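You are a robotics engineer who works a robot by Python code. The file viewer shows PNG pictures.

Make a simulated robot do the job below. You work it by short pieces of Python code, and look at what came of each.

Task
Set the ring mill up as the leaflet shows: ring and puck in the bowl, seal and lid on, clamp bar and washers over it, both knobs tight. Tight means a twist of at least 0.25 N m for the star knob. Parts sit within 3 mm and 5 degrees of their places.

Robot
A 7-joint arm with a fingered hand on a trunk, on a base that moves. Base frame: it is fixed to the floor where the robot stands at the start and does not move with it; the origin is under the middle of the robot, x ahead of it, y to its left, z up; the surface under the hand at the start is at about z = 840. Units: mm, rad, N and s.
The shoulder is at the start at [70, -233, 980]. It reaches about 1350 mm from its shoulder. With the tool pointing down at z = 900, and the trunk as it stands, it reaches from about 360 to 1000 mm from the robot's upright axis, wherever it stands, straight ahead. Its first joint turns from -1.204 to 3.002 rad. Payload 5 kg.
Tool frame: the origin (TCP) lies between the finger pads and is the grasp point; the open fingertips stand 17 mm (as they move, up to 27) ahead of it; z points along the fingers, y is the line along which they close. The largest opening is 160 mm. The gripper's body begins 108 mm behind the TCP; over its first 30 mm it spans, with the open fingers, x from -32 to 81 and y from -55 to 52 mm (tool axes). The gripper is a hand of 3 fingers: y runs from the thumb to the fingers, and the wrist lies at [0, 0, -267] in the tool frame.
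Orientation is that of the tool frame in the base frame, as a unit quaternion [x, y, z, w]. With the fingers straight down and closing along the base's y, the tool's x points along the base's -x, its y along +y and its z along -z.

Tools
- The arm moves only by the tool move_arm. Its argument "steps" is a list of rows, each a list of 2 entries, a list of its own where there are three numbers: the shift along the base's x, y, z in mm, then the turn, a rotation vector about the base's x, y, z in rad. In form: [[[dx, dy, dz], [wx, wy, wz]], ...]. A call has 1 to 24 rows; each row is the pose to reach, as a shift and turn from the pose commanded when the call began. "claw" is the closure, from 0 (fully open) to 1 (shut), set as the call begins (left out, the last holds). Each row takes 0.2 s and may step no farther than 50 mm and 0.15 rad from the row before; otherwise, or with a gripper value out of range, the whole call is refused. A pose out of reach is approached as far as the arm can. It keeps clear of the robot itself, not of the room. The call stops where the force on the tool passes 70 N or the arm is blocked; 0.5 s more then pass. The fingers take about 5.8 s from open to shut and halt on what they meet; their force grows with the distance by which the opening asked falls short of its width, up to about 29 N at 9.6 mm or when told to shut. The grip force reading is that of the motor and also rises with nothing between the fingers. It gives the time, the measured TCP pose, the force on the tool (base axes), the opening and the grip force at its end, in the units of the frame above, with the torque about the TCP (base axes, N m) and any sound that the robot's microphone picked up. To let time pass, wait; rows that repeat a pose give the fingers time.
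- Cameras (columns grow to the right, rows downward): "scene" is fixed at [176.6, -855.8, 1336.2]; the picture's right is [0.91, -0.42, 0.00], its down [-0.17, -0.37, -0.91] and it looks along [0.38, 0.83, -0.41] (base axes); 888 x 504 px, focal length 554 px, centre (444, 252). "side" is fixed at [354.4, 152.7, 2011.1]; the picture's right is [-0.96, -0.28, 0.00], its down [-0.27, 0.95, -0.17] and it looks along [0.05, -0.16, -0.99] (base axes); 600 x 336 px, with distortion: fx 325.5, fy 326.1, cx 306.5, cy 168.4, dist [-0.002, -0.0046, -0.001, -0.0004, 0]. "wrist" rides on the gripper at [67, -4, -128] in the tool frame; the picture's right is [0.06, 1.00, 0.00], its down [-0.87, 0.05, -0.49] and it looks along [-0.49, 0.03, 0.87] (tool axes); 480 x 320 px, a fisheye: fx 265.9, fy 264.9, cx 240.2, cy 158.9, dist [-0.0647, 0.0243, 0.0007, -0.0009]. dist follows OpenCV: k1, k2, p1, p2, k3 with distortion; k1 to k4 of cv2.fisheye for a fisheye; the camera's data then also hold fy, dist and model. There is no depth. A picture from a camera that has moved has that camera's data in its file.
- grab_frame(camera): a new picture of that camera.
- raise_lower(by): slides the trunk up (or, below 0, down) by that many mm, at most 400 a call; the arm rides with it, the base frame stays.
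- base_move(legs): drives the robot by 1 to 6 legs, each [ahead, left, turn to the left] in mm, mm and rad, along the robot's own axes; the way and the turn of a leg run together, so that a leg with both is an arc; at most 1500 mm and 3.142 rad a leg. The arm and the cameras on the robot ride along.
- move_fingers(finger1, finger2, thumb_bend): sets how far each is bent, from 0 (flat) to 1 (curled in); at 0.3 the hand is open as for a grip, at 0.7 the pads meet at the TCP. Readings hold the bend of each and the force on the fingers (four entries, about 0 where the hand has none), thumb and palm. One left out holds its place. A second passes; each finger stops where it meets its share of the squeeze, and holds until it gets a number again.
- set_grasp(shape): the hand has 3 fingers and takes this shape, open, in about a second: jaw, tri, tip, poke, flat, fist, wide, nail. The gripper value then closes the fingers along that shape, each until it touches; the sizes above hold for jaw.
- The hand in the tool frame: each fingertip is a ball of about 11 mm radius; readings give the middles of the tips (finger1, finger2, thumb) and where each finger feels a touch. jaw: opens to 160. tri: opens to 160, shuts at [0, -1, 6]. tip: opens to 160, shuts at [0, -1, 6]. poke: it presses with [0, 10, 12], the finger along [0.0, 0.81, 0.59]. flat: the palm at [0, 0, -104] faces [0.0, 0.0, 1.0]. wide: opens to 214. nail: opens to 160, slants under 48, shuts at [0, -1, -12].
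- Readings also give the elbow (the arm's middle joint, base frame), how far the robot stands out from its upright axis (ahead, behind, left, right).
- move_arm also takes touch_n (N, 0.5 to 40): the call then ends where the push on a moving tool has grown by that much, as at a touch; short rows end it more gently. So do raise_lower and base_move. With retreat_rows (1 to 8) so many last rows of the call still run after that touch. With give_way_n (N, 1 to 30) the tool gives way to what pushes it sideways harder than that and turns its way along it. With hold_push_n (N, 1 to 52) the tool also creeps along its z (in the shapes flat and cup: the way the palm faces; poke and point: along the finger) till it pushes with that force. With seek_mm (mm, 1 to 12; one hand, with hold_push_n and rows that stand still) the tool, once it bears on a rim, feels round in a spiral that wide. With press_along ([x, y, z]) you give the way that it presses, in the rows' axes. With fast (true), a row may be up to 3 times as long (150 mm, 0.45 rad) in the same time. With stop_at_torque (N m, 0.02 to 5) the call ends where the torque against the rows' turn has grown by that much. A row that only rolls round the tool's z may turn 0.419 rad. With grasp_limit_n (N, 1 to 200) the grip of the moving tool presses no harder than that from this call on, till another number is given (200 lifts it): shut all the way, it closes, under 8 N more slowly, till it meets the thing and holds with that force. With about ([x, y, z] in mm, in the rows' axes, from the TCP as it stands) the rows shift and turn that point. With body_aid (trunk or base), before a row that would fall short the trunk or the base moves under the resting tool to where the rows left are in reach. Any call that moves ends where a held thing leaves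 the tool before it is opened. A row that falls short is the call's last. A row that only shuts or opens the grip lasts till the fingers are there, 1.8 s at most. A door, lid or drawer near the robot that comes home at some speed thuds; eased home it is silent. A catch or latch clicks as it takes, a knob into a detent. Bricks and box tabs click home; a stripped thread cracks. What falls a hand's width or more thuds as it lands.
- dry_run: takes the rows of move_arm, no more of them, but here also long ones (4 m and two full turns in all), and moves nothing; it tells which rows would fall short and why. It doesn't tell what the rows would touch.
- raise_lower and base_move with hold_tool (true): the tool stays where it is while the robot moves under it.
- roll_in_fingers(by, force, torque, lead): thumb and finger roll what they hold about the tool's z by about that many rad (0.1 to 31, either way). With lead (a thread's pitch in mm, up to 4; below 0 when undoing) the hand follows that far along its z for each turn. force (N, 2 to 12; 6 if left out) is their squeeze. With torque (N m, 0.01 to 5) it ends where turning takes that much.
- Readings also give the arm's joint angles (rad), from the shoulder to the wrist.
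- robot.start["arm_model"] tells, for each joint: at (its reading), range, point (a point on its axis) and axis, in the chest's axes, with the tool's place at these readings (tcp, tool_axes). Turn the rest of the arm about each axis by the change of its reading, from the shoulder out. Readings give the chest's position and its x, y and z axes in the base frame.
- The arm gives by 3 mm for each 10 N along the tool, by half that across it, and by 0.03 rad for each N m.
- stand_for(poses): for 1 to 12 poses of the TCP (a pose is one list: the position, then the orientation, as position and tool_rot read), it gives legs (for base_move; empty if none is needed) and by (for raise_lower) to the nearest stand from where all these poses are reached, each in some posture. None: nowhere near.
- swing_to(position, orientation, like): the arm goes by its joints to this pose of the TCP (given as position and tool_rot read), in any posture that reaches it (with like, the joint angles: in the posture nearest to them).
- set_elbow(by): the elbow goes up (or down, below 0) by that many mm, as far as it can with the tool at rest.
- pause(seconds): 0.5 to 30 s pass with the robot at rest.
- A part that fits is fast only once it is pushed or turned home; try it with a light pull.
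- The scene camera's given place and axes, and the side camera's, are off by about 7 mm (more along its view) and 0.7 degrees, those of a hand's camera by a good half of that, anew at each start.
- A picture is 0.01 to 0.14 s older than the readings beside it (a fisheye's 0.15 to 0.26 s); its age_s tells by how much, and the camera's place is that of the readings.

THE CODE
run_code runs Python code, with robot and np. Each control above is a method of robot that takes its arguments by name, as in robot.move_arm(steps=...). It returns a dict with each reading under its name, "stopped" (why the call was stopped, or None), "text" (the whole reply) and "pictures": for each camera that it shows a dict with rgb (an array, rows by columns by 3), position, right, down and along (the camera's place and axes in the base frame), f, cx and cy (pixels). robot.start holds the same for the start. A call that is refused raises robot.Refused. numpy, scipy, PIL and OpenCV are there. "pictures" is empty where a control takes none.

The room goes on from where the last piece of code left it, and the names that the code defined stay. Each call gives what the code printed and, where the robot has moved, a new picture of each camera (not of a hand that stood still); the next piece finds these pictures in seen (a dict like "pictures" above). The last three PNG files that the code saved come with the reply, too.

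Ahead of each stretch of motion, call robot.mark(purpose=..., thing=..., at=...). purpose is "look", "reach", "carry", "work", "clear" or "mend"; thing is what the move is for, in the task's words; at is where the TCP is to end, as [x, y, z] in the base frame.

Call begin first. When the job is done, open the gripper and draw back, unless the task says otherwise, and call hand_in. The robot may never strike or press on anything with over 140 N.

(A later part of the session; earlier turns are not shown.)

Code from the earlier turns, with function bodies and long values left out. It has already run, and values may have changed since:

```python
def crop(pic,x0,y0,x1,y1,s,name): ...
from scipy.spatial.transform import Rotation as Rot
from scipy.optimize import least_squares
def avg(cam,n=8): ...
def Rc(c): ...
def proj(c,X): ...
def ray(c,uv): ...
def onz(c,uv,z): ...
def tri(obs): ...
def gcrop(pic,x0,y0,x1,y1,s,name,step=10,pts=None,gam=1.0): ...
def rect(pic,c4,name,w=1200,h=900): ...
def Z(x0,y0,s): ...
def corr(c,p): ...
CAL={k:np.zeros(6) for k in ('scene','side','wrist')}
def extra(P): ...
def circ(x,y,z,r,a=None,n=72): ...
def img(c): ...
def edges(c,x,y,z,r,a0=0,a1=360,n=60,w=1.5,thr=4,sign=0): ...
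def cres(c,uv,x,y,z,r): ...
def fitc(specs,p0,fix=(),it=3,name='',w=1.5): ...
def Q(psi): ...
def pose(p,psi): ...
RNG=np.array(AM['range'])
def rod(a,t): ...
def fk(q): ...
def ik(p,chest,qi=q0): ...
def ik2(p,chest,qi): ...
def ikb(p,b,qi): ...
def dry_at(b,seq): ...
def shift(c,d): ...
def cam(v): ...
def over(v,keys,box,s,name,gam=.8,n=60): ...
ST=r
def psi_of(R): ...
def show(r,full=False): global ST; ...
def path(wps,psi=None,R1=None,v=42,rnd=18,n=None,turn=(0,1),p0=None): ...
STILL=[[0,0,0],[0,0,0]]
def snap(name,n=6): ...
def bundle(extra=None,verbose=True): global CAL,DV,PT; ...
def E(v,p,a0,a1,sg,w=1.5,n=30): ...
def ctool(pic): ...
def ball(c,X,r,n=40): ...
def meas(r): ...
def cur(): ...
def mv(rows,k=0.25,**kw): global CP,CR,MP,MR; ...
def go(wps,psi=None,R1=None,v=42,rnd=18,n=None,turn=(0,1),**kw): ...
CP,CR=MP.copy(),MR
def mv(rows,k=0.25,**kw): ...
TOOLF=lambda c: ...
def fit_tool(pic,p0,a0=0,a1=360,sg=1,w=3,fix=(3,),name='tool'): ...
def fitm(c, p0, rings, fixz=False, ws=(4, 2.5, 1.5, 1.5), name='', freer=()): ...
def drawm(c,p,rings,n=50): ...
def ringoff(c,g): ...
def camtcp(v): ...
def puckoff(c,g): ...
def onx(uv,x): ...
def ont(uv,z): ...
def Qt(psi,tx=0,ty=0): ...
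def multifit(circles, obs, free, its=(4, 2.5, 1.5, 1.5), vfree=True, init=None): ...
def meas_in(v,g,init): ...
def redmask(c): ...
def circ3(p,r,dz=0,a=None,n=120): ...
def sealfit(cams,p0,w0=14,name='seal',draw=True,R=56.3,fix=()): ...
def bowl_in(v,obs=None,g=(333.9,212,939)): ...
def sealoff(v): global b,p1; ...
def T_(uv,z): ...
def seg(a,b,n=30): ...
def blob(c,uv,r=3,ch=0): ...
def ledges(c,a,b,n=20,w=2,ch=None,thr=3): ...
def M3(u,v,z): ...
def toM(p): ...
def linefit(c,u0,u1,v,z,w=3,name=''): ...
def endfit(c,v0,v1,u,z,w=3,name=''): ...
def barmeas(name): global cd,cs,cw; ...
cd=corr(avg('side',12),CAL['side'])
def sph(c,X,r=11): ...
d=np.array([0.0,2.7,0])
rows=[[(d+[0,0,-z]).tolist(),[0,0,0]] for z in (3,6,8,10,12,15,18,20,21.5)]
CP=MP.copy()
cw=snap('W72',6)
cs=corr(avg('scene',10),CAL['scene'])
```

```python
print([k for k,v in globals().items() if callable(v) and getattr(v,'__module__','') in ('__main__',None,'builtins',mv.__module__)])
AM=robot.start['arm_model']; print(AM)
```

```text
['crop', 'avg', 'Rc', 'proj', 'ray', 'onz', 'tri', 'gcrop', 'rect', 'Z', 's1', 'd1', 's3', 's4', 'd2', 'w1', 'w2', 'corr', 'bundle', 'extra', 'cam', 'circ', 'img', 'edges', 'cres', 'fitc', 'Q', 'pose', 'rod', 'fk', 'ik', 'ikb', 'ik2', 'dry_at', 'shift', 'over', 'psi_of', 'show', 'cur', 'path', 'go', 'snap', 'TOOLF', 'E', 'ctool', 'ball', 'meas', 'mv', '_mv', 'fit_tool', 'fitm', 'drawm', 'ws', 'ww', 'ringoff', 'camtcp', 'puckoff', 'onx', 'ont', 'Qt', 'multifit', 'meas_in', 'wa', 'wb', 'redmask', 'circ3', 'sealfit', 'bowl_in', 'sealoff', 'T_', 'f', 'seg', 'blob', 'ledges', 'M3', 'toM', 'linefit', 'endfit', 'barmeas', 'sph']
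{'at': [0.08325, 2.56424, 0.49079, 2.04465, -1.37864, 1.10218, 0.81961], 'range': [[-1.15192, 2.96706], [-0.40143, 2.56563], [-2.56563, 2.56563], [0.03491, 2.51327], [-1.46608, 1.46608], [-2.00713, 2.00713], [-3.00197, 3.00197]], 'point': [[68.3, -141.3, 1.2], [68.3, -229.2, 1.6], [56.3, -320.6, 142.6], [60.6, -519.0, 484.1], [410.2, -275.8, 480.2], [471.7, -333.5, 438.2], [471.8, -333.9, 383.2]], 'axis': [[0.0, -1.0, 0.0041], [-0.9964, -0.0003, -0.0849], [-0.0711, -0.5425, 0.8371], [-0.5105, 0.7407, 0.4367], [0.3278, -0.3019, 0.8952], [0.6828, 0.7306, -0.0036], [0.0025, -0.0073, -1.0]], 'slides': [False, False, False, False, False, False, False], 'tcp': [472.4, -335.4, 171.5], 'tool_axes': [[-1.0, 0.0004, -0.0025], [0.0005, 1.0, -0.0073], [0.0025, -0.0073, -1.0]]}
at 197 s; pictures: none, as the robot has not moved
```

```python
def fkw(q,st=None):
    st=st or ST; C=np.array(st['chest axes']).T; c=np.array(st['chest position']); t,R,P=fk(np.array(q))
    return C@t+c, C@R, P@C.T+c
LF=np.array([[609.5+(758-609.5)*a-6.4*b,-188.5+420*b,846+258*a] for a in np.linspace(0,1,30) for b in np.linspace(0,1,42)])
def clear(q):
    t,R,P=fkw(q); out=[]
    segs={'fore':(P[3],P[4]),'w1':(P[4],P[5]),'w2':(P[5],P[6]),'palm':(P[6],t-R[:,2]*110),'cam':(t+R@[30,0,-140],t+R@[75,0,-128]),'kn+':(t+R@[0,45,-110],t+R@[0,75,-50]),'kn-':(t+R@[0,-45,-110],t+R@[0,-75,-50])}
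    return {k:int(np.linalg.norm(np.linspace(a,b,30)[:,None]-LF[None],axis=2).min()) for k,(a,b) in segs.items()}
def track(rows,q=None,verbose=True):
    q=np.array(ST['joint angles'] if q is None else q)
    for row in rows:
        p=CP+row[0]; R=(Rot.from_rotvec(row[1])*CR).as_matrix(); qi=q.copy()
        def f(x):
            t,Rr,_=fkw(x); m=np.minimum(x-RNG[:,0],RNG[:,1]-x)
            return np.r_[t-p,300*Rot.from_matrix(Rr@R.T).as_rotvec(),2*(x-qi),1*np.exp(-m/.2)]
        q=least_squares(f,q).x
        if verbose: print(np.round(p),np.round(q,2),np.round(fkw(q)[2][3]),clear(q))
    return q
print(fkw(ST['joint angles'])[0],fkw(ST['joint angles'])[2][3],ST['elbow'])
rows=path([[380,200,1030],[520,-200,1010],[690,-315,940],[787,-290,905],[787,-272,866]],psi=0,v=45,turn=(0.05,0.8))
track(rows); print(robot.dry_run(steps=rows)['text'])
```

```text
[ 330.46  305.38 1011.81] [  87.47  -73.25 1413.16] [91.0, -71.7, 1410.8]
[ 339.  293. 1011.] [-0.11  2.4   0.67  2.28 -1.21  0.88 -0.13] [  91.  -82. 1405.] {'fore': 540, 'w1': 447, 'w2': 420, 'palm': 370, 'cam': 372, 'kn+': 405, 'kn-': 278}
[ 352.  264. 1017.] [-0.08  2.39  0.6   2.25 -1.25  0.88 -0.23] [  80.  -93. 1401.] {'fore': 528, 'w1': 436, 'w2': 409, 'palm': 359, 'cam': 364, 'kn+': 394, 'kn-': 265}
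[ 369.  225. 1025.] [-0.03  2.39  0.5   2.2  -1.28  0.88 -0.26] [  62. -101. 1400.] {'fore': 514, 'w1': 424, 'w2': 397, 'palm': 346, 'cam': 361, 'kn+': 382, 'kn-': 252}
[ 385.  186. 1029.] [ 0.02  2.39  0.39  2.15 -1.3   0.87 -0.27] [  45. -105. 1402.] {'fore': 499, 'w1': 413, 'w2': 385, 'palm': 335, 'cam': 355, 'kn+': 369, 'kn-': 241}
[ 399.  145. 1027.] [ 0.05  2.4   0.28  2.11 -1.3   0.85 -0.28] [  32. -109. 1402.] {'fore': 483, 'w1': 400, 'w2': 373, 'palm': 322, 'cam': 345, 'kn+': 355, 'kn-': 230}
[ 413.  105. 1025.] [ 0.08  2.41  0.18  2.07 -1.3   0.84 -0.28] [  23. -111. 1403.] {'fore': 467, 'w1': 387, 'w2': 360, 'palm': 310, 'cam': 334, 'kn+': 340, 'kn-': 220}
[ 427.   65. 1023.] [ 0.09  2.41  0.09  2.01 -1.3   0.83 -0.28] [  19. -111. 1403.] {'fore': 451, 'w1': 375, 'w2': 347, 'palm': 297, 'cam': 324, 'kn+': 325, 'kn-': 210}
[ 442.   24. 1021.] [ 0.09  2.42  0.02  1.95 -1.3   0.82 -0.27] [  18. -112. 1403.] {'fore': 434, 'w1': 362, 'w2': 335, 'palm': 284, 'cam': 314, 'kn+': 308, 'kn-': 201}
[ 456.  -16. 1019.] [ 0.08  2.42 -0.05  1.89 -1.3   0.81 -0.26] [  21. -111. 1403.] {'fore': 418, 'w1': 350, 'w2': 322, 'palm': 272, 'cam': 303, 'kn+': 292, 'kn-': 192}
[ 470.  -57. 1017.] [ 0.07  2.42 -0.11  1.81 -1.29  0.81 -0.25] [  28. -111. 1402.] {'fore': 402, 'w1': 337, 'w2': 309, 'palm': 259, 'cam': 292, 'kn+': 274, 'kn-': 184}
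[ 484.  -97. 1015.] [ 0.04  2.42 -0.17  1.73 -1.29  0.82 -0.24] [  39. -109. 1400.] {'fore': 386, 'w1': 325, 'w2': 297, 'palm': 246, 'cam': 282, 'kn+': 257, 'kn-': 176}
[ 498. -138. 1013.] [ 0.01  2.42 -0.21  1.65 -1.28  0.83 -0.22] [  53. -108. 1397.] {'fore': 369, 'w1': 312, 'w2': 284, 'palm': 233, 'cam': 270, 'kn+': 238, 'kn-': 169}
[ 513. -178. 1011.] [-0.04  2.42 -0.26  1.55 -1.28  0.85 -0.2 ] [  72. -105. 1393.] {'fore': 352, 'w1': 300, 'w2': 271, 'palm': 220, 'cam': 258, 'kn+': 219, 'kn-': 170}
[ 537. -211. 1003.] [-0.12  2.41 -0.27  1.45 -1.26  0.88 -0.17] [ 102. -102. 1384.] {'fore': 325, 'w1': 276, 'w2': 247, 'palm': 196, 'cam': 237, 'kn+': 188, 'kn-': 169}
[ 571. -234.  989.] [-0.22  2.4  -0.26  1.34 -1.24  0.91 -0.11] [ 142.  -96. 1370.] {'fore': 289, 'w1': 245, 'w2': 215, 'palm': 166, 'cam': 207, 'kn+': 147, 'kn-': 163}
[ 604. -257.  975.] [-0.33  2.39 -0.24  1.21 -1.22  0.95 -0.05] [ 184.  -88. 1351.] {'fore': 251, 'w1': 217, 'w2': 187, 'palm': 141, 'cam': 180, 'kn+': 104, 'kn-': 162}
[ 638. -280.  961.] [-0.46  2.39 -0.23  1.07 -1.2   1.01 -0.  ] [ 228.  -76. 1327.] {'fore': 214, 'w1': 195, 'w2': 165, 'palm': 126, 'cam': 159, 'kn+': 64, 'kn-': 160}
[ 672. -302.  948.] [-0.61  2.4  -0.24  0.91 -1.16  1.12  0.03] [ 276.  -60. 1295.] {'fore': 177, 'w1': 172, 'w2': 152, 'palm': 124, 'cam': 146, 'kn+': 44, 'kn-': 166}
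[ 710. -309.  933.] [-0.75  2.42 -0.26  0.77 -1.08  1.24  0.05] [ 321.  -39. 1258.] {'fore': 139, 'w1': 139, 'w2': 135, 'palm': 121, 'cam': 131, 'kn+': 49, 'kn-': 165}
[ 750. -300.  918.] [-0.88  2.44 -0.27  0.65 -0.99  1.34  0.12] [ 357.  -20. 1222.] {'fore': 106, 'w1': 106, 'w2': 114, 'palm': 111, 'cam': 111, 'kn+': 68, 'kn-': 159}
[ 783. -286.  897.] [-0.98  2.46 -0.25  0.56 -0.89  1.39  0.23] [ 380.   -9. 1190.] {'fore': 76, 'w1': 76, 'w2': 101, 'palm': 101, 'cam': 98, 'kn+': 87, 'kn-': 159}
[ 787. -276.  874.] [-0.97  2.45 -0.2   0.62 -0.89  1.32  0.26] [ 377.  -11. 1193.] {'fore': 60, 'w1': 58, 'w2': 91, 'palm': 93, 'cam': 87, 'kn+': 94, 'kn-': 157}
[ 787. -272.  866.] [-0.95  2.45 -0.19  0.65 -0.87  1.29  0.28] [ 374.  -13. 1197.] {'fore': 54, 'w1': 52, 'w2': 88, 'palm': 91, 'cam': 84, 'kn+': 97, 'kn-': 156}
every row is in reach
fingertips at the last pose, as now bent (base frame): [[772.0, -243.0, 876.0], [802.0, -243.0, 876.0], [787.0, -303.0, 877.0]]
at 197 s; pictures: scene, wrist, side
```

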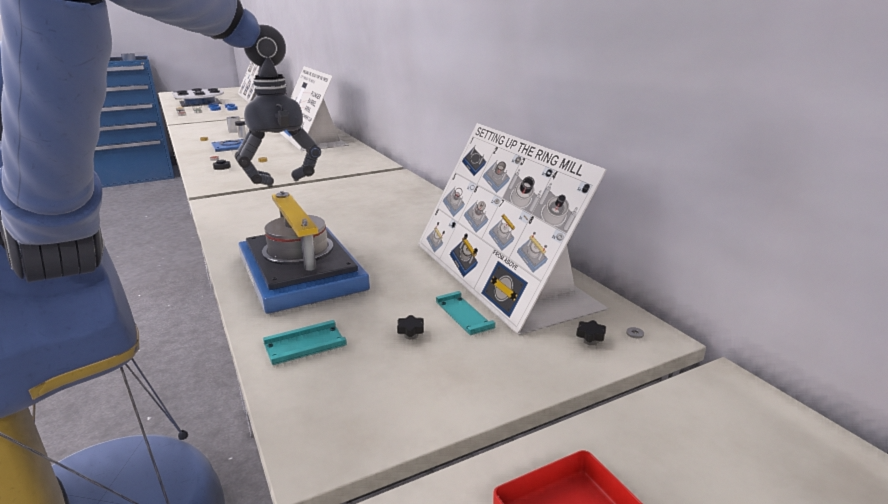

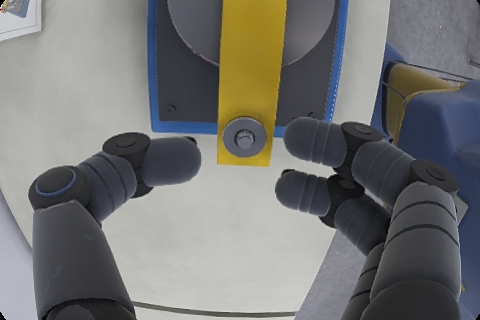

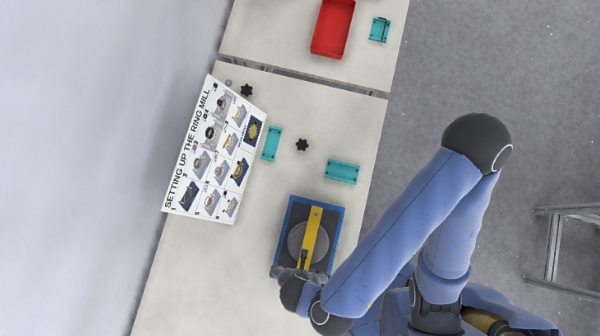

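```python
def sim(dy,dz,dx=0,dh=0):
    st=dict(ST); Rz=Rot.from_euler('z',dh).as_matrix()
    st['chest position']=(np.array(ST['chest position'])+[dx,dy,dz]).tolist(); st['chest axes']=(np.array(ST['chest axes'])@Rz.T).tolist()
    q=np.array(ST['joint angles']); out=[]
    for name,p1,psi in (('wF',[787,-268,839],0),('R',[338,117,985],60),('kF',[706,-254,860],90),('L',[330,306,1010],90),('kN',[450,-112,860],90)):
        p0,R0,_=fkw(q,st); rv=(Q(psi)*Rot.from_matrix(R0).inv()).as_rotvec()
        for u in np.linspace(0,1,9)[1:]:
            p=p0+(np.array(p1)-p0)*u; R=Rot.from_rotvec(rv*u).as_matrix()@R0; qi=q.copy()
            def f(x):
                t,Rr,_=fkw(x,st); m=np.minimum(x-RNG[:,0],RNG[:,1]-x)
                return np.r_[t-p,300*Rot.from_matrix(Rr@R.T).as_rotvec(),1.5*(x-qi),1*np.exp(-m/.2)]
            q=least_squares(f,q,max_nfev=30).x
        t,R,P=fkw(q,st); m=np.minimum(q-RNG[:,0],RNG[:,1]-q)
        cl=min(np.linalg.norm(np.linspace(P[i],P[i+1],30)[:,None]-LF[None],axis=2).min() for i in (3,))
        out.append('%s m%.2f(j%d) cl%d e%.0f'%(name,m[:6].min(),m[:6].argmin()+1,cl,np.linalg.norm(t-p1)))
    print(dx,dy,dz,dh,' | '.join(out))
for dy,dz in ((0,0),(0,150),(0,300),(-150,0),(-300,0),(-450,0),(-150,150),(-300,150)): sim(dy,dz)
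```

```text
0 0 0 0 wF m0.14(j2) cl34 e0 | R m0.19(j2) cl517 e0 | kF m0.20(j2) cl104 e0 | L m0.15(j2) cl549 e0 | kN m0.30(j2) cl340 e0
0 0 150 0 wF m0.07(j1) cl52 e0 | R m0.09(j4) cl511 e0 | kF m0.30(j2) cl118 e0 | L m0.06(j4) cl539 e0 | kN m0.42(j5) cl337 e0
0 0 300 0 wF m-0.12(j1) cl63 e0 | R m0.06(j4) cl493 e0 | kF m0.16(j1) cl127 e0 | L m0.00(j4) cl519 e0 | kN m0.52(j5) cl330 e0
0 -150 0 0 wF m0.15(j2) cl61 e0 | R m0.19(j2) cl525 e0 | kF m0.19(j2) cl120 e0 | L m0.03(j2) cl545 e0 | kN m0.28(j5) cl350 e0
0 -300 0 0 wF m0.12(j2) cl75 e0 | R m0.09(j2) cl524 e0 | kF m0.18(j2) cl132 e0 | L m-0.18(j2) cl516 e0 | kN m0.23(j5) cl356 e0
0 -450 0 0 wF m0.05(j2) cl84 e0 | R m-0.11(j2) cl515 e0 | kF m0.12(j2) cl139 e0 | L m-0.44(j2) cl484 e1 | kN m0.21(j5) cl358 e0
0 -150 150 0 wF m0.18(j1) cl75 e0 | R m0.05(j4) cl514 e0 | kF m0.29(j2) cl130 e0 | L m0.05(j2) cl534 e0 | kN m0.28(j5) cl339 e0
0 -300 150 0 wF m0.18(j1) cl87 e0 | R m0.11(j2) cl512 e0 | kF m0.28(j2) cl138 e0 | L m-0.17(j2) cl481 e0 | kN m0.26(j5) cl341 e0
at 197 s; pictures: none, as the robot has not moved
```

```python
for dx,dy,dz,dh in ((0,-350,0,.35),(0,-450,0,.45),(0,-450,60,.5),(0,-550,0,.55),(0,-550,60,.6),(-60,-450,60,.45),(50,-450,60,.6),(0,-650,0,.65),(0,-450,100,.7)): sim(dy,dz,dx,dh)
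```

```text
0 -350 0 0.35 wF m0.32(j5) cl80 e0 | R m0.14(j4) cl523 e0 | kF m0.29(j2) cl135 e0 | L m0.01(j2) cl505 e0 | kN m0.18(j4) cl358 e0
0 -450 0 0.45 wF m0.31(j5) cl86 e0 | R m0.14(j2) cl519 e0 | kF m0.30(j2) cl141 e0 | L m-0.04(j2) cl465 e0 | kN m0.14(j4) cl359 e0
0 -450 60 0.5 wF m0.34(j5) cl93 e0 | R m0.11(j4) cl515 e0 | kF m0.36(j2) cl142 e0 | L m0.01(j2) cl472 e0 | kN m0.09(j4) cl353 e0
0 -550 0 0.55 wF m0.31(j5) cl91 e0 | R m0.11(j2) cl501 e0 | kF m0.30(j2) cl145 e0 | L m-0.09(j2) cl441 e0 | kN m0.14(j4) cl359 e0
0 -550 60 0.6 wF m0.33(j5) cl97 e0 | R m0.15(j2) cl506 e0 | kF m0.36(j2) cl146 e0 | L m-0.03(j2) cl445 e0 | kN m0.09(j4) cl353 e0
-60 -450 60 0.45 wF m0.36(j5) cl85 e0 | R m0.17(j2) cl518 e0 | kF m0.35(j2) cl140 e0 | L m-0.01(j2) cl503 e0 | kN m0.24(j4) cl353 e0
50 -450 60 0.6 wF m0.34(j5) cl97 e0 | R m-0.01(j4) cl511 e0 | kF m0.31(j2) cl143 e0 | L m0.05(j2) cl458 e0 | kN m-0.04(j4) cl354 e0
0 -650 0 0.65 wF m0.30(j5) cl95 e0 | R m0.08(j2) cl474 e0 | kF m0.30(j2) cl149 e0 | L m-0.14(j2) cl431 e0 | kN m0.17(j4) cl358 e0
0 -450 100 0.7 wF m0.36(j5) cl96 e0 | R m-0.01(j4) cl512 e0 | kF m0.33(j2) cl142 e0 | L m0.12(j2) cl508 e0 | kN m0.04(j4) cl348 e0
at 197 s; pictures: none, as the robot has not moved
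```

```python
for dx,dy,dz,dh in ((-80,-450,0,.7),(-80,-500,0,.8),(-80,-450,80,.7),(-120,-500,80,.7),(-80,-550,80,.8),(-120,-600,80,.85),(-60,-450,0,.85),(-100,-550,0,.9)): sim(dy,dz,dx,dh)
print(ST['robot x, y, heading'],ST['stands out'])
```

```text
-80 -450 0 0.7 wF m0.30(j5) cl77 e0 | R m0.18(j2) cl523 e0 | kF m0.29(j2) cl135 e0 | L m0.09(j2) cl538 e0 | kN m0.22(j2) cl358 e0
-80 -500 0 0.8 wF m0.30(j5) cl80 e0 | R m0.18(j2) cl522 e0 | kF m0.27(j2) cl137 e0 | L m0.10(j2) cl535 e0 | kN m0.20(j2) cl358 e0
-80 -450 80 0.7 wF m0.34(j5) cl86 e0 | R m0.15(j4) cl518 e0 | kF m0.36(j2) cl138 e0 | L m0.13(j2) cl533 e0 | kN m0.22(j4) cl351 e0
-120 -500 80 0.7 wF m0.35(j5) cl83 e0 | R m0.22(j2) cl518 e0 | kF m0.38(j2) cl139 e0 | L m0.10(j2) cl536 e0 | kN m0.31(j4) cl352 e0
-80 -550 80 0.8 wF m0.33(j5) cl91 e0 | R m0.22(j4) cl515 e0 | kF m0.34(j2) cl143 e0 | L m0.11(j2) cl528 e0 | kN m0.21(j4) cl351 e0
-120 -600 80 0.85 wF m0.33(j5) cl87 e0 | R m0.22(j2) cl516 e0 | kF m0.36(j2) cl143 e0 | L m0.10(j2) cl535 e0 | kN m0.30(j4) cl352 e0
-60 -450 0 0.85 wF m0.29(j5) cl80 e0 | R m0.16(j4) cl523 e0 | kF m0.22(j2) cl134 e0 | L m0.13(j2) cl533 e0 | kN m0.11(j2) cl357 e0
-100 -550 0 0.9 wF m0.29(j5) cl79 e0 | R m0.17(j2) cl522 e0 | kF m0.26(j2) cl138 e0 | L m0.10(j2) cl538 e0 | kN m0.18(j2) cl358 e0
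[-201.7, 453.5, 0.253] [572.0, 280.0, 280.0, 689.0]
at 197 s; pictures: none, as the robot has not moved
```

```python
robot.mark(purpose='reach',thing='washer',at=[787,-268,839])
r=show(robot.raise_lower(by=80))
v=Rot.from_euler('z',-0.653).apply([-80,-530,0])/(np.sin(.4)/.4)
r=show(robot.base_move(legs=[[float(v[0]),float(v[1]),0.8]]))
MP,MR=meas(r); CP,CR=MP.copy(),MR
print(r['robot x, y, heading'],r['chest position'],r['elbow'])
rows=path([[480,-180,1040],[660,-320,960],[787,-300,915],[787,-272,872]],psi=0,v=45,turn=(0.0,0.85))
track(rows); print(len(rows),robot.dry_run(steps=rows)['text'])
```

```text
t 198.4 stop: None | p [333.6, 302.1, 1088.5] psi 91.78 z [-0.0042, -0.0015] F [0.4, 0.2, -0.7] M [0.02, -0.02, 0.01] w 35.9 g 0.2
   tips [[15.0, 28.7, -11.2], [-14.3, 28.7, -12.0], [-0.1, -30.3, -13.0]] ff [0.1, 0.0, 0.0, 0.0, 0.1, 0.1] bend [0.65, 0.65, 0.5] q [-0.11, 2.421, 0.682, 2.292, -1.173, 0.894, -0.079]
t 201.7 stop: None | p [201.3, 207.7, 1088.1] psi 139.04 z [-0.0021, -0.0056] F [0.1, 0.1, -0.1] M [0.02, 0.02, 0.0] w 35.9 g 0.1
   tips [[15.0, 28.7, -11.2], [-14.3, 28.7, -12.0], [-0.1, -30.3, -13.0]] ff [0.1, 0.1, 0.0, 0.0, 0.0, 0.0] bend [0.65, 0.65, 0.5] q [-0.112, 2.424, 0.684, 2.29, -1.173, 0.894, -0.079]
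[-274.7, -79.9, 1.078] [-270.1, -79.9, 1058.9] [311.5, -226.3, 1492.2]
[ 207.  199. 1087.] [-0.11  2.39  0.68  2.3  -1.21  0.89 -0.08] [ 320. -235. 1482.] {'fore': 580, 'w1': 596, 'w2': 568, 'palm': 518, 'cam': 480, 'kn+': 533, 'kn-': 444}
[ 226.  173. 1084.] [-0.05  2.36  0.62  2.31 -1.24  0.88 -0.04] [ 325. -264. 1470.] {'fore': 572, 'w1': 578, 'w2': 551, 'palm': 500, 'cam': 467, 'kn+': 520, 'kn-': 421}
[ 251.  138. 1079.] [ 0.05  2.32  0.51  2.33 -1.28  0.88  0.01] [ 321. -304. 1458.] {'fore': 573, 'w1': 555, 'w2': 527, 'palm': 477, 'cam': 451, 'kn+': 502, 'kn-': 392}
[ 276.  103. 1075.] [ 0.16  2.31  0.37  2.35 -1.29  0.87  0.05] [ 308. -342. 1450.] {'fore': 581, 'w1': 531, 'w2': 504, 'palm': 453, 'cam': 435, 'kn+': 483, 'kn-': 364}
[ 301.   68. 1071.] [ 0.26  2.33  0.21  2.35 -1.3   0.86  0.08] [ 288. -378. 1446.] {'fore': 588, 'w1': 508, 'w2': 480, 'palm': 430, 'cam': 420, 'kn+': 462, 'kn-': 338}
[ 327.   33. 1066.] [ 0.36  2.35  0.06  2.34 -1.3   0.84  0.1 ] [ 265. -408. 1444.] {'fore': 574, 'w1': 484, 'w2': 457, 'palm': 406, 'cam': 405, 'kn+': 441, 'kn-': 312}
[ 352.   -2. 1062.] [ 0.43  2.38 -0.08  2.33 -1.3   0.82  0.13] [ 242. -432. 1443.] {'fore': 552, 'w1': 461, 'w2': 433, 'palm': 383, 'cam': 391, 'kn+': 418, 'kn-': 288}
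[ 377.  -36. 1058.] [ 0.49  2.41 -0.21  2.3  -1.31  0.8   0.15] [ 222. -452. 1441.] {'fore': 529, 'w1': 437, 'w2': 410, 'palm': 359, 'cam': 376, 'kn+': 394, 'kn-': 265}
[ 402.  -71. 1053.] [ 0.54  2.43 -0.32  2.27 -1.32  0.78  0.17] [ 206. -468. 1438.] {'fore': 506, 'w1': 414, 'w2': 387, 'palm': 336, 'cam': 358, 'kn+': 369, 'kn-': 243}
[ 427. -106. 1049.] [ 0.57  2.46 -0.42  2.23 -1.33  0.75  0.19] [ 192. -480. 1435.] {'fore': 482, 'w1': 391, 'w2': 363, 'palm': 313, 'cam': 338, 'kn+': 343, 'kn-': 223}
[ 452. -141. 1045.] [ 0.6   2.47 -0.52  2.18 -1.33  0.73  0.22] [ 182. -489. 1432.] {'fore': 458, 'w1': 368, 'w2': 340, 'palm': 289, 'cam': 317, 'kn+': 315, 'kn-': 203}
[ 478. -175. 1039.] [ 0.61  2.48 -0.6   2.13 -1.34  0.71  0.26] [ 177. -495. 1429.] {'fore': 432, 'w1': 344, 'w2': 315, 'palm': 264, 'cam': 295, 'kn+': 285, 'kn-': 186}
[ 509. -203. 1027.] [ 0.61  2.47 -0.68  2.06 -1.32  0.68  0.31] [ 183. -496. 1425.] {'fore': 399, 'w1': 312, 'w2': 283, 'palm': 232, 'cam': 267, 'kn+': 247, 'kn-': 170}
[ 541. -228. 1013.] [ 0.6   2.45 -0.75  1.99 -1.31  0.65  0.37] [ 194. -494. 1421.] {'fore': 364, 'w1': 281, 'w2': 250, 'palm': 200, 'cam': 239, 'kn+': 205, 'kn-': 162}
[ 573. -253.  998.] [ 0.58  2.43 -0.81  1.92 -1.28  0.64  0.44] [ 208. -490. 1416.] {'fore': 331, 'w1': 253, 'w2': 222, 'palm': 174, 'cam': 214, 'kn+': 163, 'kn-': 164}
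[ 606. -278.  984.] [ 0.56  2.41 -0.86  1.84 -1.26  0.63  0.51] [ 223. -484. 1410.] {'fore': 300, 'w1': 229, 'w2': 198, 'palm': 155, 'cam': 194, 'kn+': 122, 'kn-': 172}
[ 638. -303.  970.] [ 0.53  2.38 -0.91  1.75 -1.24  0.62  0.58] [ 241. -478. 1403.] {'fore': 273, 'w1': 212, 'w2': 182, 'palm': 146, 'cam': 179, 'kn+': 87, 'kn-': 178}
[ 675. -316.  955.] [ 0.49  2.33 -0.93  1.66 -1.22  0.63  0.66] [ 268. -464. 1394.] {'fore': 244, 'w1': 192, 'w2': 164, 'palm': 138, 'cam': 160, 'kn+': 60, 'kn-': 179}
[ 716. -311.  940.] [ 0.41  2.28 -0.9   1.56 -1.2   0.64  0.73] [ 302. -442. 1383.] {'fore': 211, 'w1': 165, 'w2': 138, 'palm': 123, 'cam': 133, 'kn+': 51, 'kn-': 168}
[ 756. -305.  926.] [ 0.31  2.23 -0.87  1.45 -1.17  0.67  0.71] [ 335. -414. 1372.] {'fore': 182, 'w1': 146, 'w2': 121, 'palm': 116, 'cam': 116, 'kn+': 73, 'kn-': 164}
[ 785. -291.  901.] [ 0.23  2.18 -0.83  1.38 -1.14  0.68  0.71] [ 363. -393. 1355.] {'fore': 149, 'w1': 123, 'w2': 106, 'palm': 105, 'cam': 102, 'kn+': 90, 'kn-': 163}
[ 787. -277.  879.] [ 0.22  2.16 -0.82  1.4  -1.12  0.65  0.75] [ 372. -390. 1346.] {'fore': 126, 'w1': 100, 'w2': 92, 'palm': 93, 'cam': 88, 'kn+': 93, 'kn-': 156}
[ 787. -272.  872.] [ 0.21  2.15 -0.82  1.41 -1.1   0.65  0.77] [ 374. -389. 1344.] {'fore': 118, 'w1': 92, 'w2': 88, 'palm': 90, 'cam': 84, 'kn+': 94, 'kn-': 154}
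23 every row is in reach
fingertips at the last pose, as now bent (base frame): [[772.0, -244.0, 884.0], [802.0, -244.0, 884.0], [787.0, -304.0, 885.0]]
at 202 s; pictures: scene, wrist, side
```

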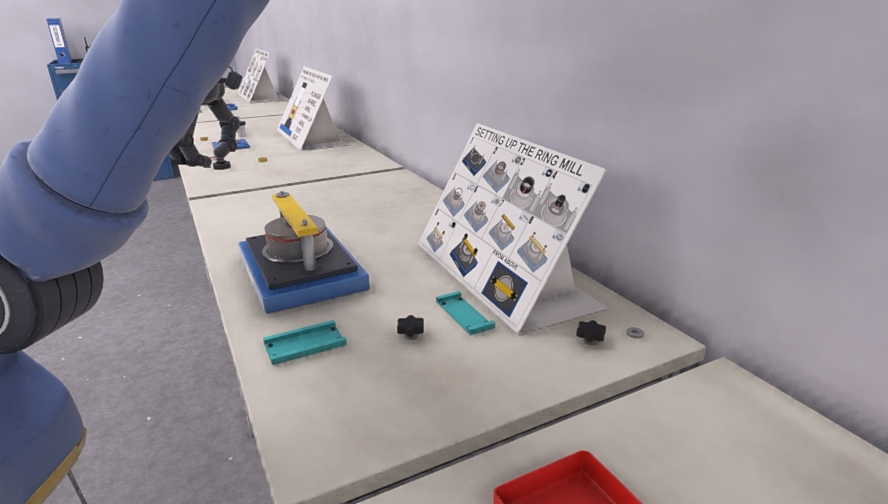

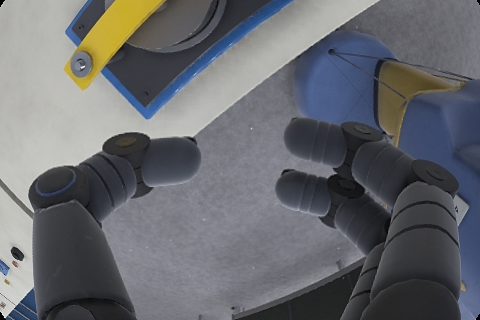

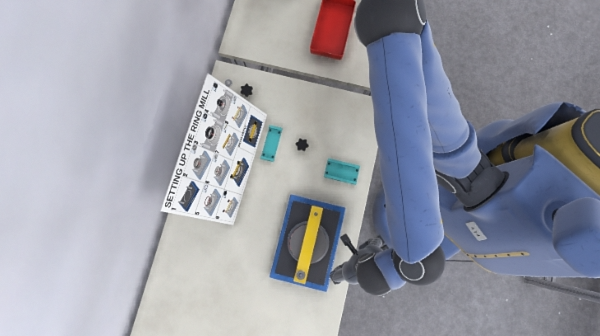

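```python
r=go([[480,-185,1040],[660,-332,960],[785,-305,915],[786,-273,868]],psi=0,v=45,turn=(0.0,0.85))
print(clear(r['joint angles']),r['elbow'])
cw=snap('W73',8); cs=corr(avg('scene',8),CAL['scene'])
tc,tR=camtcp('W73')
p=fitm(cw,[786.7,-268.3,844.5],[(0,13.7,0,360,0)],fixz=True,name='wrist',freer=(0,),ws=(9,5,2.5,1.5))
print('tool',tR.inv().apply(p[:3]-tc),'base off',p[:3]-tc)
gcrop(cw,140,20,340,200,5,'c.png',step=0,pts=proj(cw,circ(*p[:3],p[3])))
```

```text
t 206.7 stop: None | p [786.1, -274.3, 867.2] psi 0.23 z [-0.002, -0.002] F [0.9, 0.1, -0.2] M [0.02, 0.02, -0.01] w 35.9 g 0.1
   tips [[15.0, 28.7, -11.2], [-14.3, 28.7, -12.0], [-0.1, -30.3, -13.0]] ff [0.0, 0.0, 0.0, 0.0, 0.0, 0.1] bend [0.65, 0.65, 0.5] q [0.314, 2.112, -0.796, 1.408, -1.229, 0.567, 0.716]
    {"joints allow a turn about the tool's z of": [2.269, -5.061]}
   meas [ 786.25 -274.67  867.34] psi 0.20 meas-cmd [ 0.25 -1.67 -0.66] [-0.2  0.1  0.2]
{'fore': 125, 'w1': 95, 'w2': 89, 'palm': 91, 'cam': 87, 'kn+': 91, 'kn-': 154} [369.6, -414.3, 1320.8]
wrist [ 791.   -265.79  844.5    13.81] n [83] med 0.29
tool [-4.66  9.34 22.93] base off [  4.6    9.24 -22.98]
at 207 s; pictures: scene, wrist, side, c.png
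```

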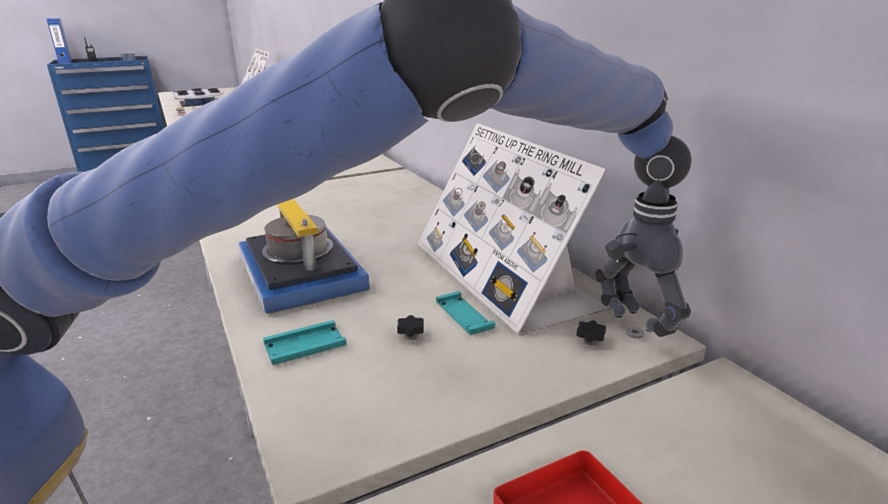

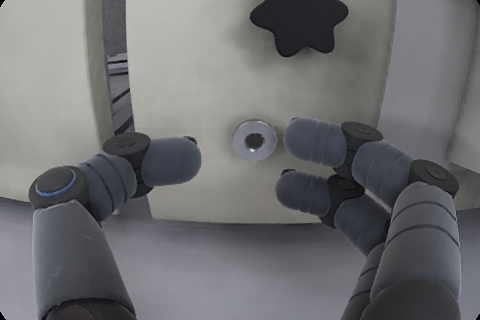

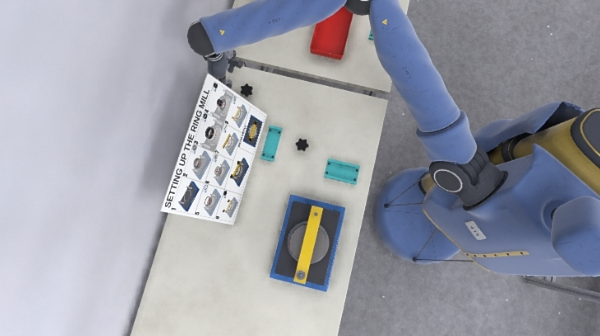

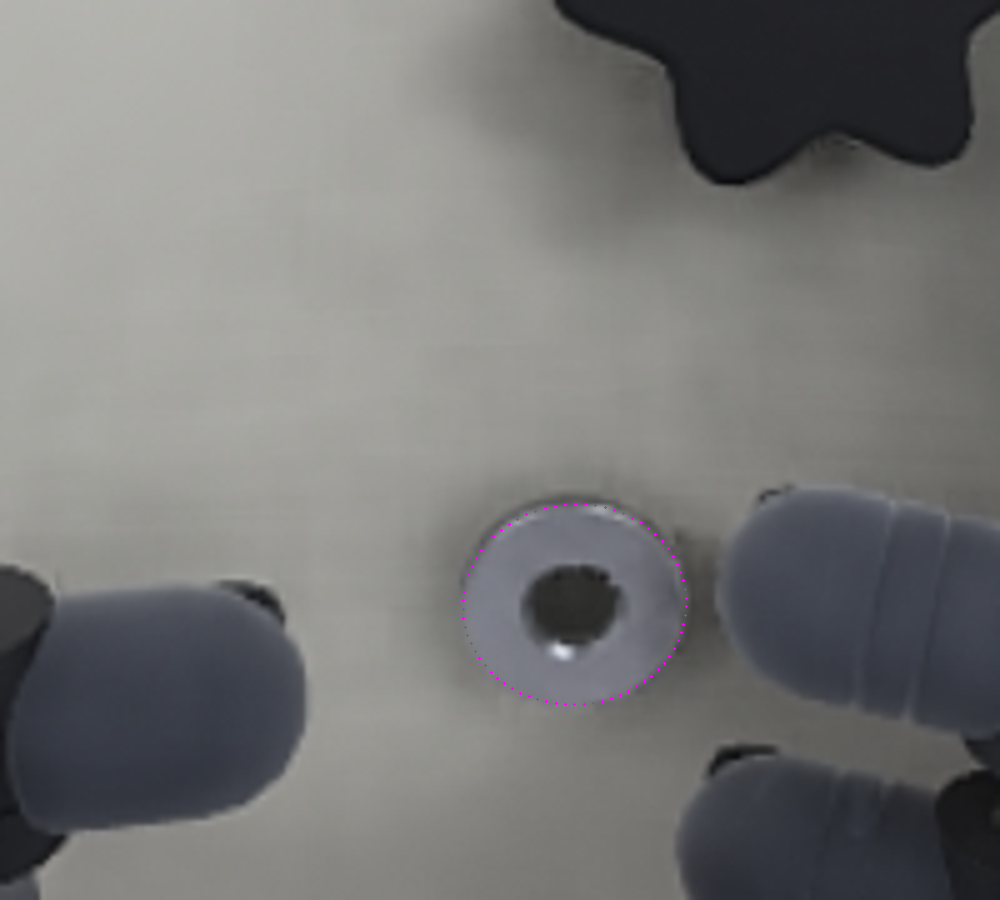

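```python
CP=MP.copy()
r=go([[MP[0]+4.0,MP[1]+7.0,856],[MP[0]+4.0,MP[1]+7.0,840.5]],psi=0,n=5,rnd=4)
r=mv([STILL]*4,hold_push_n=3)
print(clear(r['joint angles']))
cw=snap('W74',6); ct=ctool(cw)
p=fitm(ct,[0,0,-5.3],[(0,13.7,0,360,0)],fixz=True,name='tool',freer=(0,),ws=(6,3,1.5,1.5))
gcrop(cw,140,90,340,230,5,'c.png',step=0,pts=proj(ct,circ(*p[:3],p[3])))
```

```text
t 207.9 stop: None | p [789.7, -268.4, 840.6] psi 0.23 z [-0.002, -0.002] F [-0.3, -0.2, 0.8] M [-0.03, 0.03, -0.04] w 35.9 g 0.0
   tips [[15.0, 28.7, -11.2], [-14.3, 28.7, -12.0], [-0.1, -30.3, -13.0]] ff [0.1, 0.0, 0.0, 0.0, 0.1, 0.0] bend [0.65, 0.65, 0.5] q [0.318, 2.08, -0.805, 1.412, -1.206, 0.538, 0.735]
    {"joints allow a turn about the tool's z of": [2.269, -5.061]}
   meas [ 789.21 -268.66  840.67] psi 0.23 meas-cmd [-1.04 -0.99  0.17] [-0.1   0.16  0.23]
t 209.2 stop: None | p [790.2, -268.5, 838.1] psi 0.23 z [0.0, -0.002] F [-1.3, -1.1, 4.1] M [0.05, -0.04, 0.0] w 37.6 g 0.1
   tips [[15.0, 28.7, -11.2], [-14.3, 28.7, -12.0], [-0.1, -30.3, -13.0]] ff [1.6, 1.8, 0.1, 0.0, 0.9, 0.0] bend [0.65, 0.65, 0.5] q [0.318, 2.077, -0.805, 1.41, -1.204, 0.536, 0.735]
    {'mean force': [-0.27, -0.01, 1.82], 'touch': [[15.5, 23.2, -0.7], [-14.6, 22.8, -1.2], [0.5, -31.1, -1.8]], "joints allow a turn about the tool's z of": [2.269, -5.061]}
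   meas [ 790.09 -268.52  837.82] psi 0.23 meas-cmd [ 0.1  -0.61 -2.73] [-0.13 -0.06  0.18]
   TEXT: ['mean force: [-0.27, -0.01, 1.82]', 'touch: [[15.5, 23.2, -0.7], [-14.6, 22.8, -1.2], [0.5, -31.1, -1.8]]', "joints allow a turn about the tool's z of: [2.269, -5.061]"]
{'fore': 98, 'w1': 77, 'w2': 83, 'palm': 92, 'cam': 83, 'kn+': 104, 'kn-': 158}
tool [-0.6   0.73 -5.3  13.79] n [86] med 0.24
at 209 s; pictures: scene, wrist, side, c.png
```

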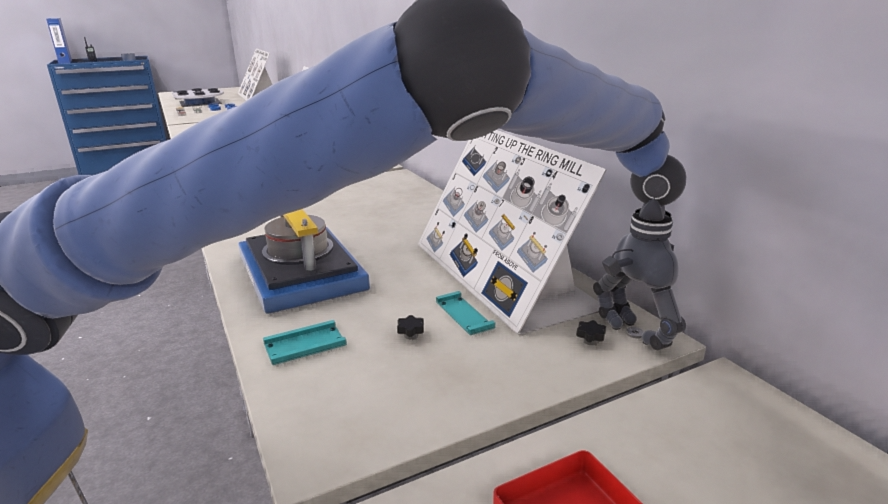

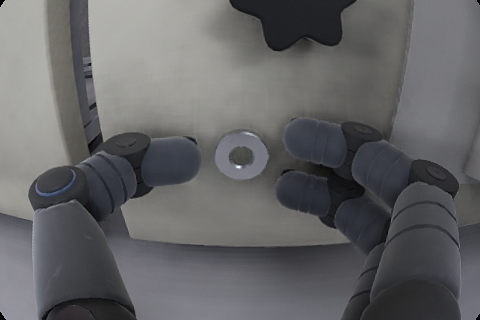

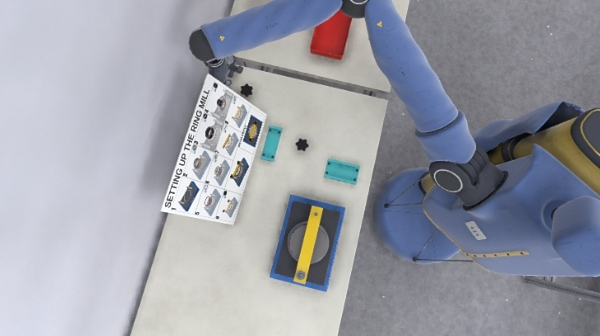

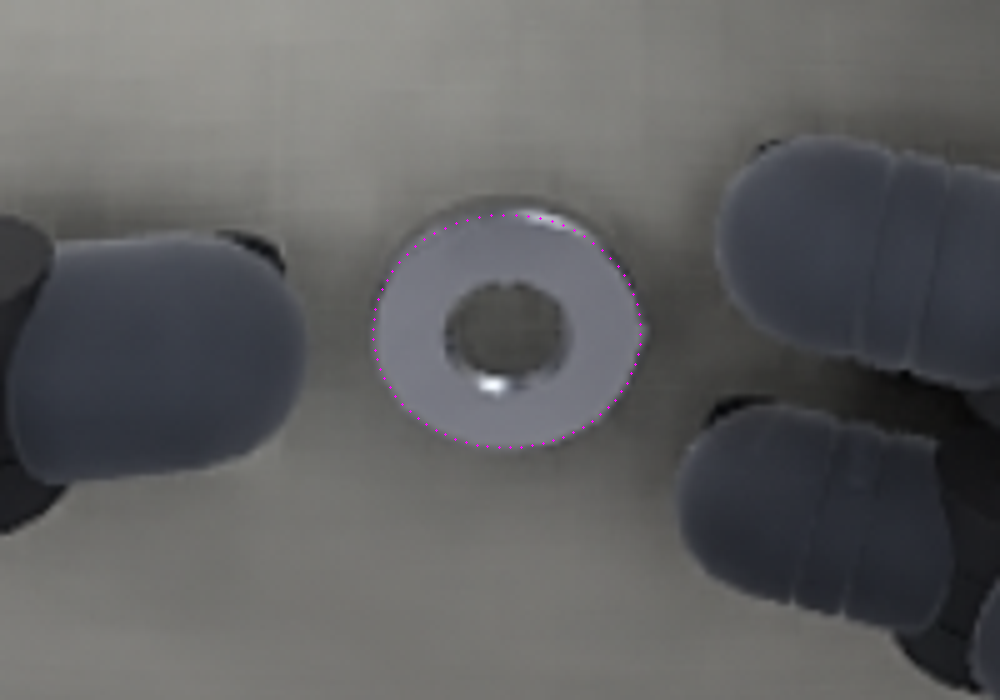

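```python
r=mv([STILL]*6,hold_push_n=3,claw=1,grasp_limit_n=5)
assert 12<r['width']<21
robot.mark(purpose='carry',thing='washer',at=[338,117.5,978])
r=mv([[[0,0,z],[0,0,0]] for z in (3,8,16)])
cw=snap('W75',6); ct=ctool(cw)
gcrop(cw,140,90,340,230,5,'c.png',step=0)
rows=path([[788,-300,920],[660,-332,965],[470,-170,1030],[345,100,1025],[338,117.5,1012],[338,117.5,998]],psi=40,v=40,turn=(0.3,0.9))
track(rows[::2]); print(len(rows),robot.dry_run(steps=rows)['text'])
```

```text
t 211.6 stop: None | p [790.1, -268.4, 838.1] psi 0.23 z [0.0, 0.0] F [-0.4, 0.8, 3.2] M [-0.01, -0.01, 0.0] w 16.0 g 5.1
   tips [[14.9, 17.6, -12.0], [-14.6, 17.6, -11.5], [-0.2, -21.2, -13.3]] ff [3.8, 3.3, 0.1, 0.1, 5.4, 0.0] bend [0.72, 0.71, 0.56] q [0.318, 2.077, -0.806, 1.412, -1.204, 0.536, 0.735]
    {'mean force': [-0.03, 0.38, 3.01], 'touch': [[10.2, 11.4, -1.5], [-10.2, 12.2, -2.3], [-1.8, -12.2, -5.2]], "joints allow a turn about the tool's z of": [2.269, -5.061]}
   meas [ 789.97 -268.4   837.81] psi 0.23 meas-cmd [-0.32 -0.05  1.22] [ 0.07  0.01 -0.  ]
   TEXT: ['mean force: [-0.03, 0.38, 3.01]', 'touch: [[10.2, 11.4, -1.5], [-10.2, 12.2, -2.3], [-1.8, -12.2, -5.2]]', "joints allow a turn about the tool's z of: [2.269, -5.061]"]
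t 212.6 stop: None | p [789.4, -268.3, 853.3] psi 0.23 z [-0.002, -0.002] F [-0.5, 1.3, -0.2] M [0.01, -0.04, 0.01] w 15.4 g 5.2
   tips [[15.1, 16.9, -12.1], [-14.6, 17.6, -11.5], [-0.2, -21.2, -13.3]] ff [2.6, 2.4, 0.0, 0.1, 4.4, 0.0] bend [0.72, 0.72, 0.56] q [0.309, 2.091, -0.791, 1.405, -1.22, 0.55, 0.726]
    {'touch': [[9.2, 10.7, -2.1], [-8.5, 11.4, -1.9], [-1.4, -12.7, -3.4]], "joints allow a turn about the tool's z of": [2.269, -5.061]}
   meas [ 789.36 -268.64  853.58] psi 0.24 meas-cmd [-0.66 -0.12  0.73] [-0.06  0.12  0.01]
[ 790. -273.  862.] [ 0.27  2.11 -0.79  1.39 -1.19  0.58  0.72] [ 383. -407. 1318.] {'fore': 112, 'w1': 89, 'w2': 89, 'palm': 94, 'cam': 86, 'kn+': 101, 'kn-': 159}
[ 776. -302.  921.] [ 0.28  2.2  -0.83  1.4  -1.2   0.67  0.68] [ 353. -407. 1360.] {'fore': 172, 'w1': 141, 'w2': 117, 'palm': 114, 'cam': 113, 'kn+': 84, 'kn-': 166}
[ 704. -321.  950.] [ 0.42  2.32 -0.92  1.59 -1.18  0.66  0.73] [ 289. -447. 1395.] {'fore': 226, 'w1': 181, 'w2': 153, 'palm': 134, 'cam': 147, 'kn+': 57, 'kn-': 178}
[ 634. -310.  974.] [ 0.52  2.41 -0.92  1.77 -1.21  0.64  0.81] [ 233. -476. 1415.] {'fore': 280, 'w1': 220, 'w2': 191, 'palm': 155, 'cam': 183, 'kn+': 82, 'kn-': 192}
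[ 575. -260.  994.] [ 0.56  2.45 -0.83  1.93 -1.25  0.64  0.82] [ 205. -488. 1423.] {'fore': 327, 'w1': 250, 'w2': 220, 'palm': 173, 'cam': 212, 'kn+': 136, 'kn-': 188}
[ 517. -210. 1014.] [ 0.6   2.48 -0.71  2.06 -1.29  0.66  0.85] [ 186. -497. 1426.] {'fore': 385, 'w1': 299, 'w2': 270, 'palm': 220, 'cam': 260, 'kn+': 204, 'kn-': 197}
[ 463. -154. 1029.] [ 0.6   2.47 -0.56  2.18 -1.31  0.7   0.9 ] [ 185. -495. 1428.] {'fore': 439, 'w1': 351, 'w2': 323, 'palm': 272, 'cam': 312, 'kn+': 264, 'kn-': 223}
[ 429.  -82. 1028.] [ 0.53  2.43 -0.39  2.25 -1.28  0.72  0.99] [ 217. -468. 1434.] {'fore': 468, 'w1': 378, 'w2': 351, 'palm': 300, 'cam': 338, 'kn+': 299, 'kn-': 241}
[ 396.  -10. 1027.] [ 0.4   2.39 -0.2   2.29 -1.23  0.74  1.08] [ 252. -427. 1444.] {'fore': 495, 'w1': 406, 'w2': 378, 'palm': 328, 'cam': 364, 'kn+': 333, 'kn-': 262}
[ 362.   62. 1026.] [ 0.24  2.37  0.    2.31 -1.17  0.74  1.17] [ 283. -371. 1458.] {'fore': 521, 'w1': 433, 'w2': 406, 'palm': 355, 'cam': 390, 'kn+': 366, 'kn-': 284}
[ 339.  114. 1005.] [ 0.1   2.36  0.14  2.32 -1.12  0.7   1.31] [ 313. -320. 1460.] {'fore': 526, 'w1': 442, 'w2': 415, 'palm': 364, 'cam': 399, 'kn+': 375, 'kn-': 293}
22 every row is in reach
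fingertips at the last pose, as now bent (base frame): [[315.0, 121.0, 1011.0], [338.0, 141.0, 1011.0], [351.0, 102.0, 1012.0]]
at 213 s; pictures: scene, wrist, side, c.png
```

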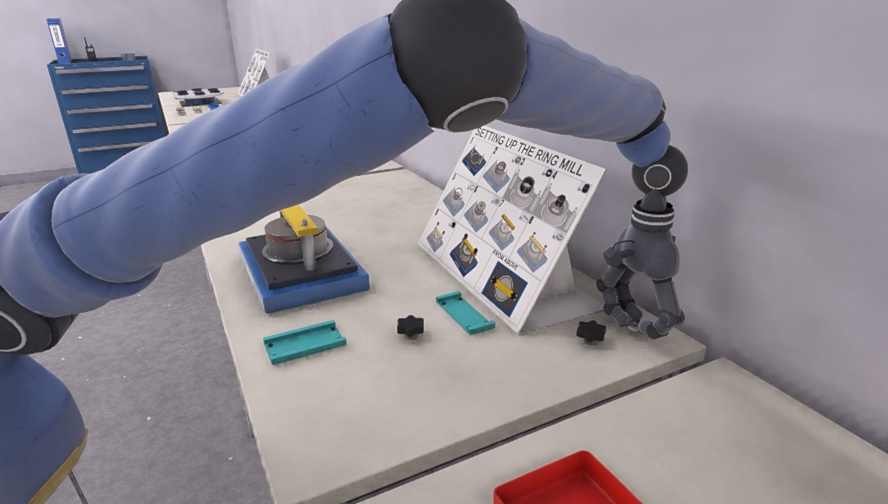

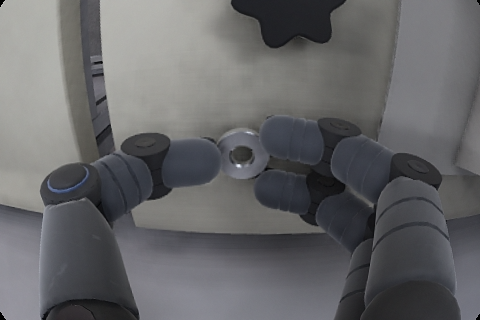

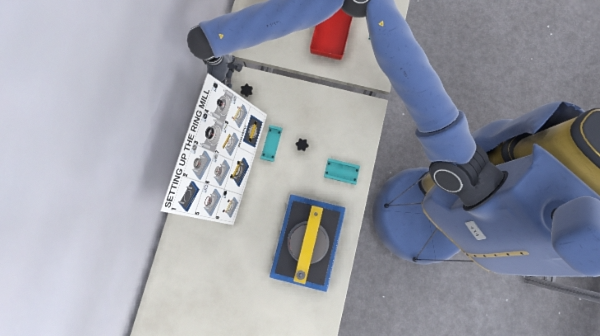

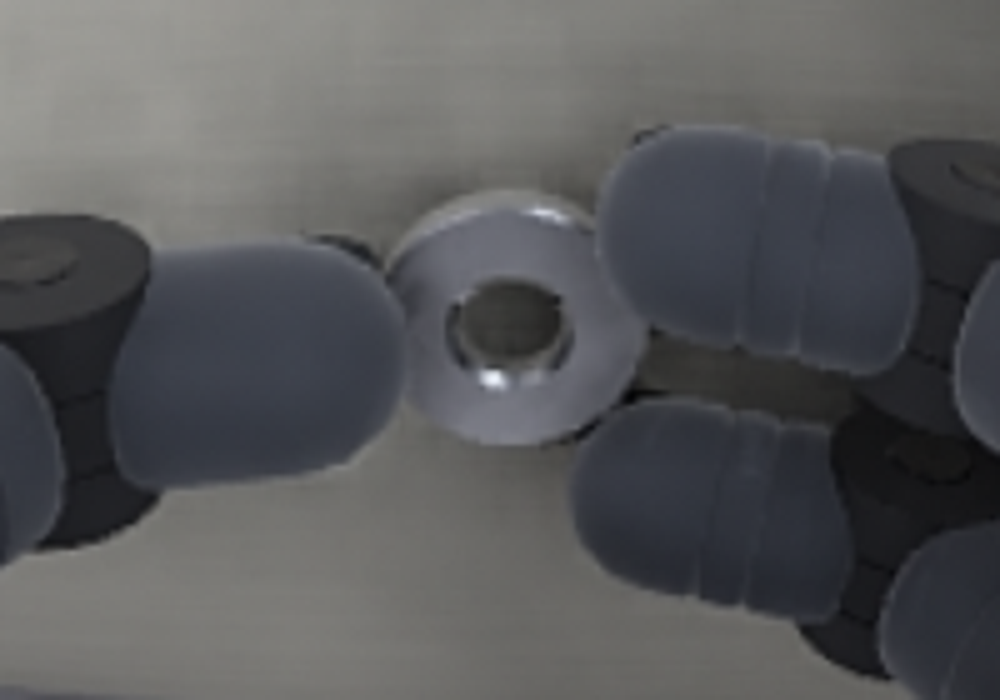

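```python
CP=MP.copy()
r=go([[788,-298,920],[660,-324,965],[470,-170,1030],[345,100,1025],[338.5,117.5,1012],[338.5,117.5,997]],psi=80,v=40,turn=(0.35,0.92))
cw=snap('W76',8); ct=ctool(cw)
gcrop(cw,180,90,300,200,8,'c.png',step=0)
cs=corr(avg('scene',10),CAL['scene']); gcrop(cs,275,190,335,240,14,'a.png',step=0)
```

```text
t 217.4 stop: None | p [338.4, 117.0, 997.3] psi 79.77 z [-0.0015, -0.0013] F [-0.2, -0.2, -0.4] M [0.04, -0.01, 0.0] w 15.3 g 4.8
   tips [[15.1, 16.9, -12.1], [-14.6, 17.6, -11.5], [-0.2, -21.2, -13.3]] ff [2.6, 2.3, 0.0, 0.0, 4.2, 0.0] bend [0.72, 0.72, 0.56] q [0.086, 2.327, 0.169, 2.328, -1.145, 0.691, 0.632]
    {'touch': [[9.0, 11.2, -2.0], [-8.9, 10.2, -2.5], [-1.7, -13.1, -3.0]], "joints allow a turn about the tool's z of": [2.269, -3.665]}
   meas [338.44 116.95 997.01] psi 79.72 meas-cmd [-0.06 -0.55  0.01] [-0.11  0.12 -0.28]
at 217 s; pictures: scene, wrist, side, c.png, a.png
```

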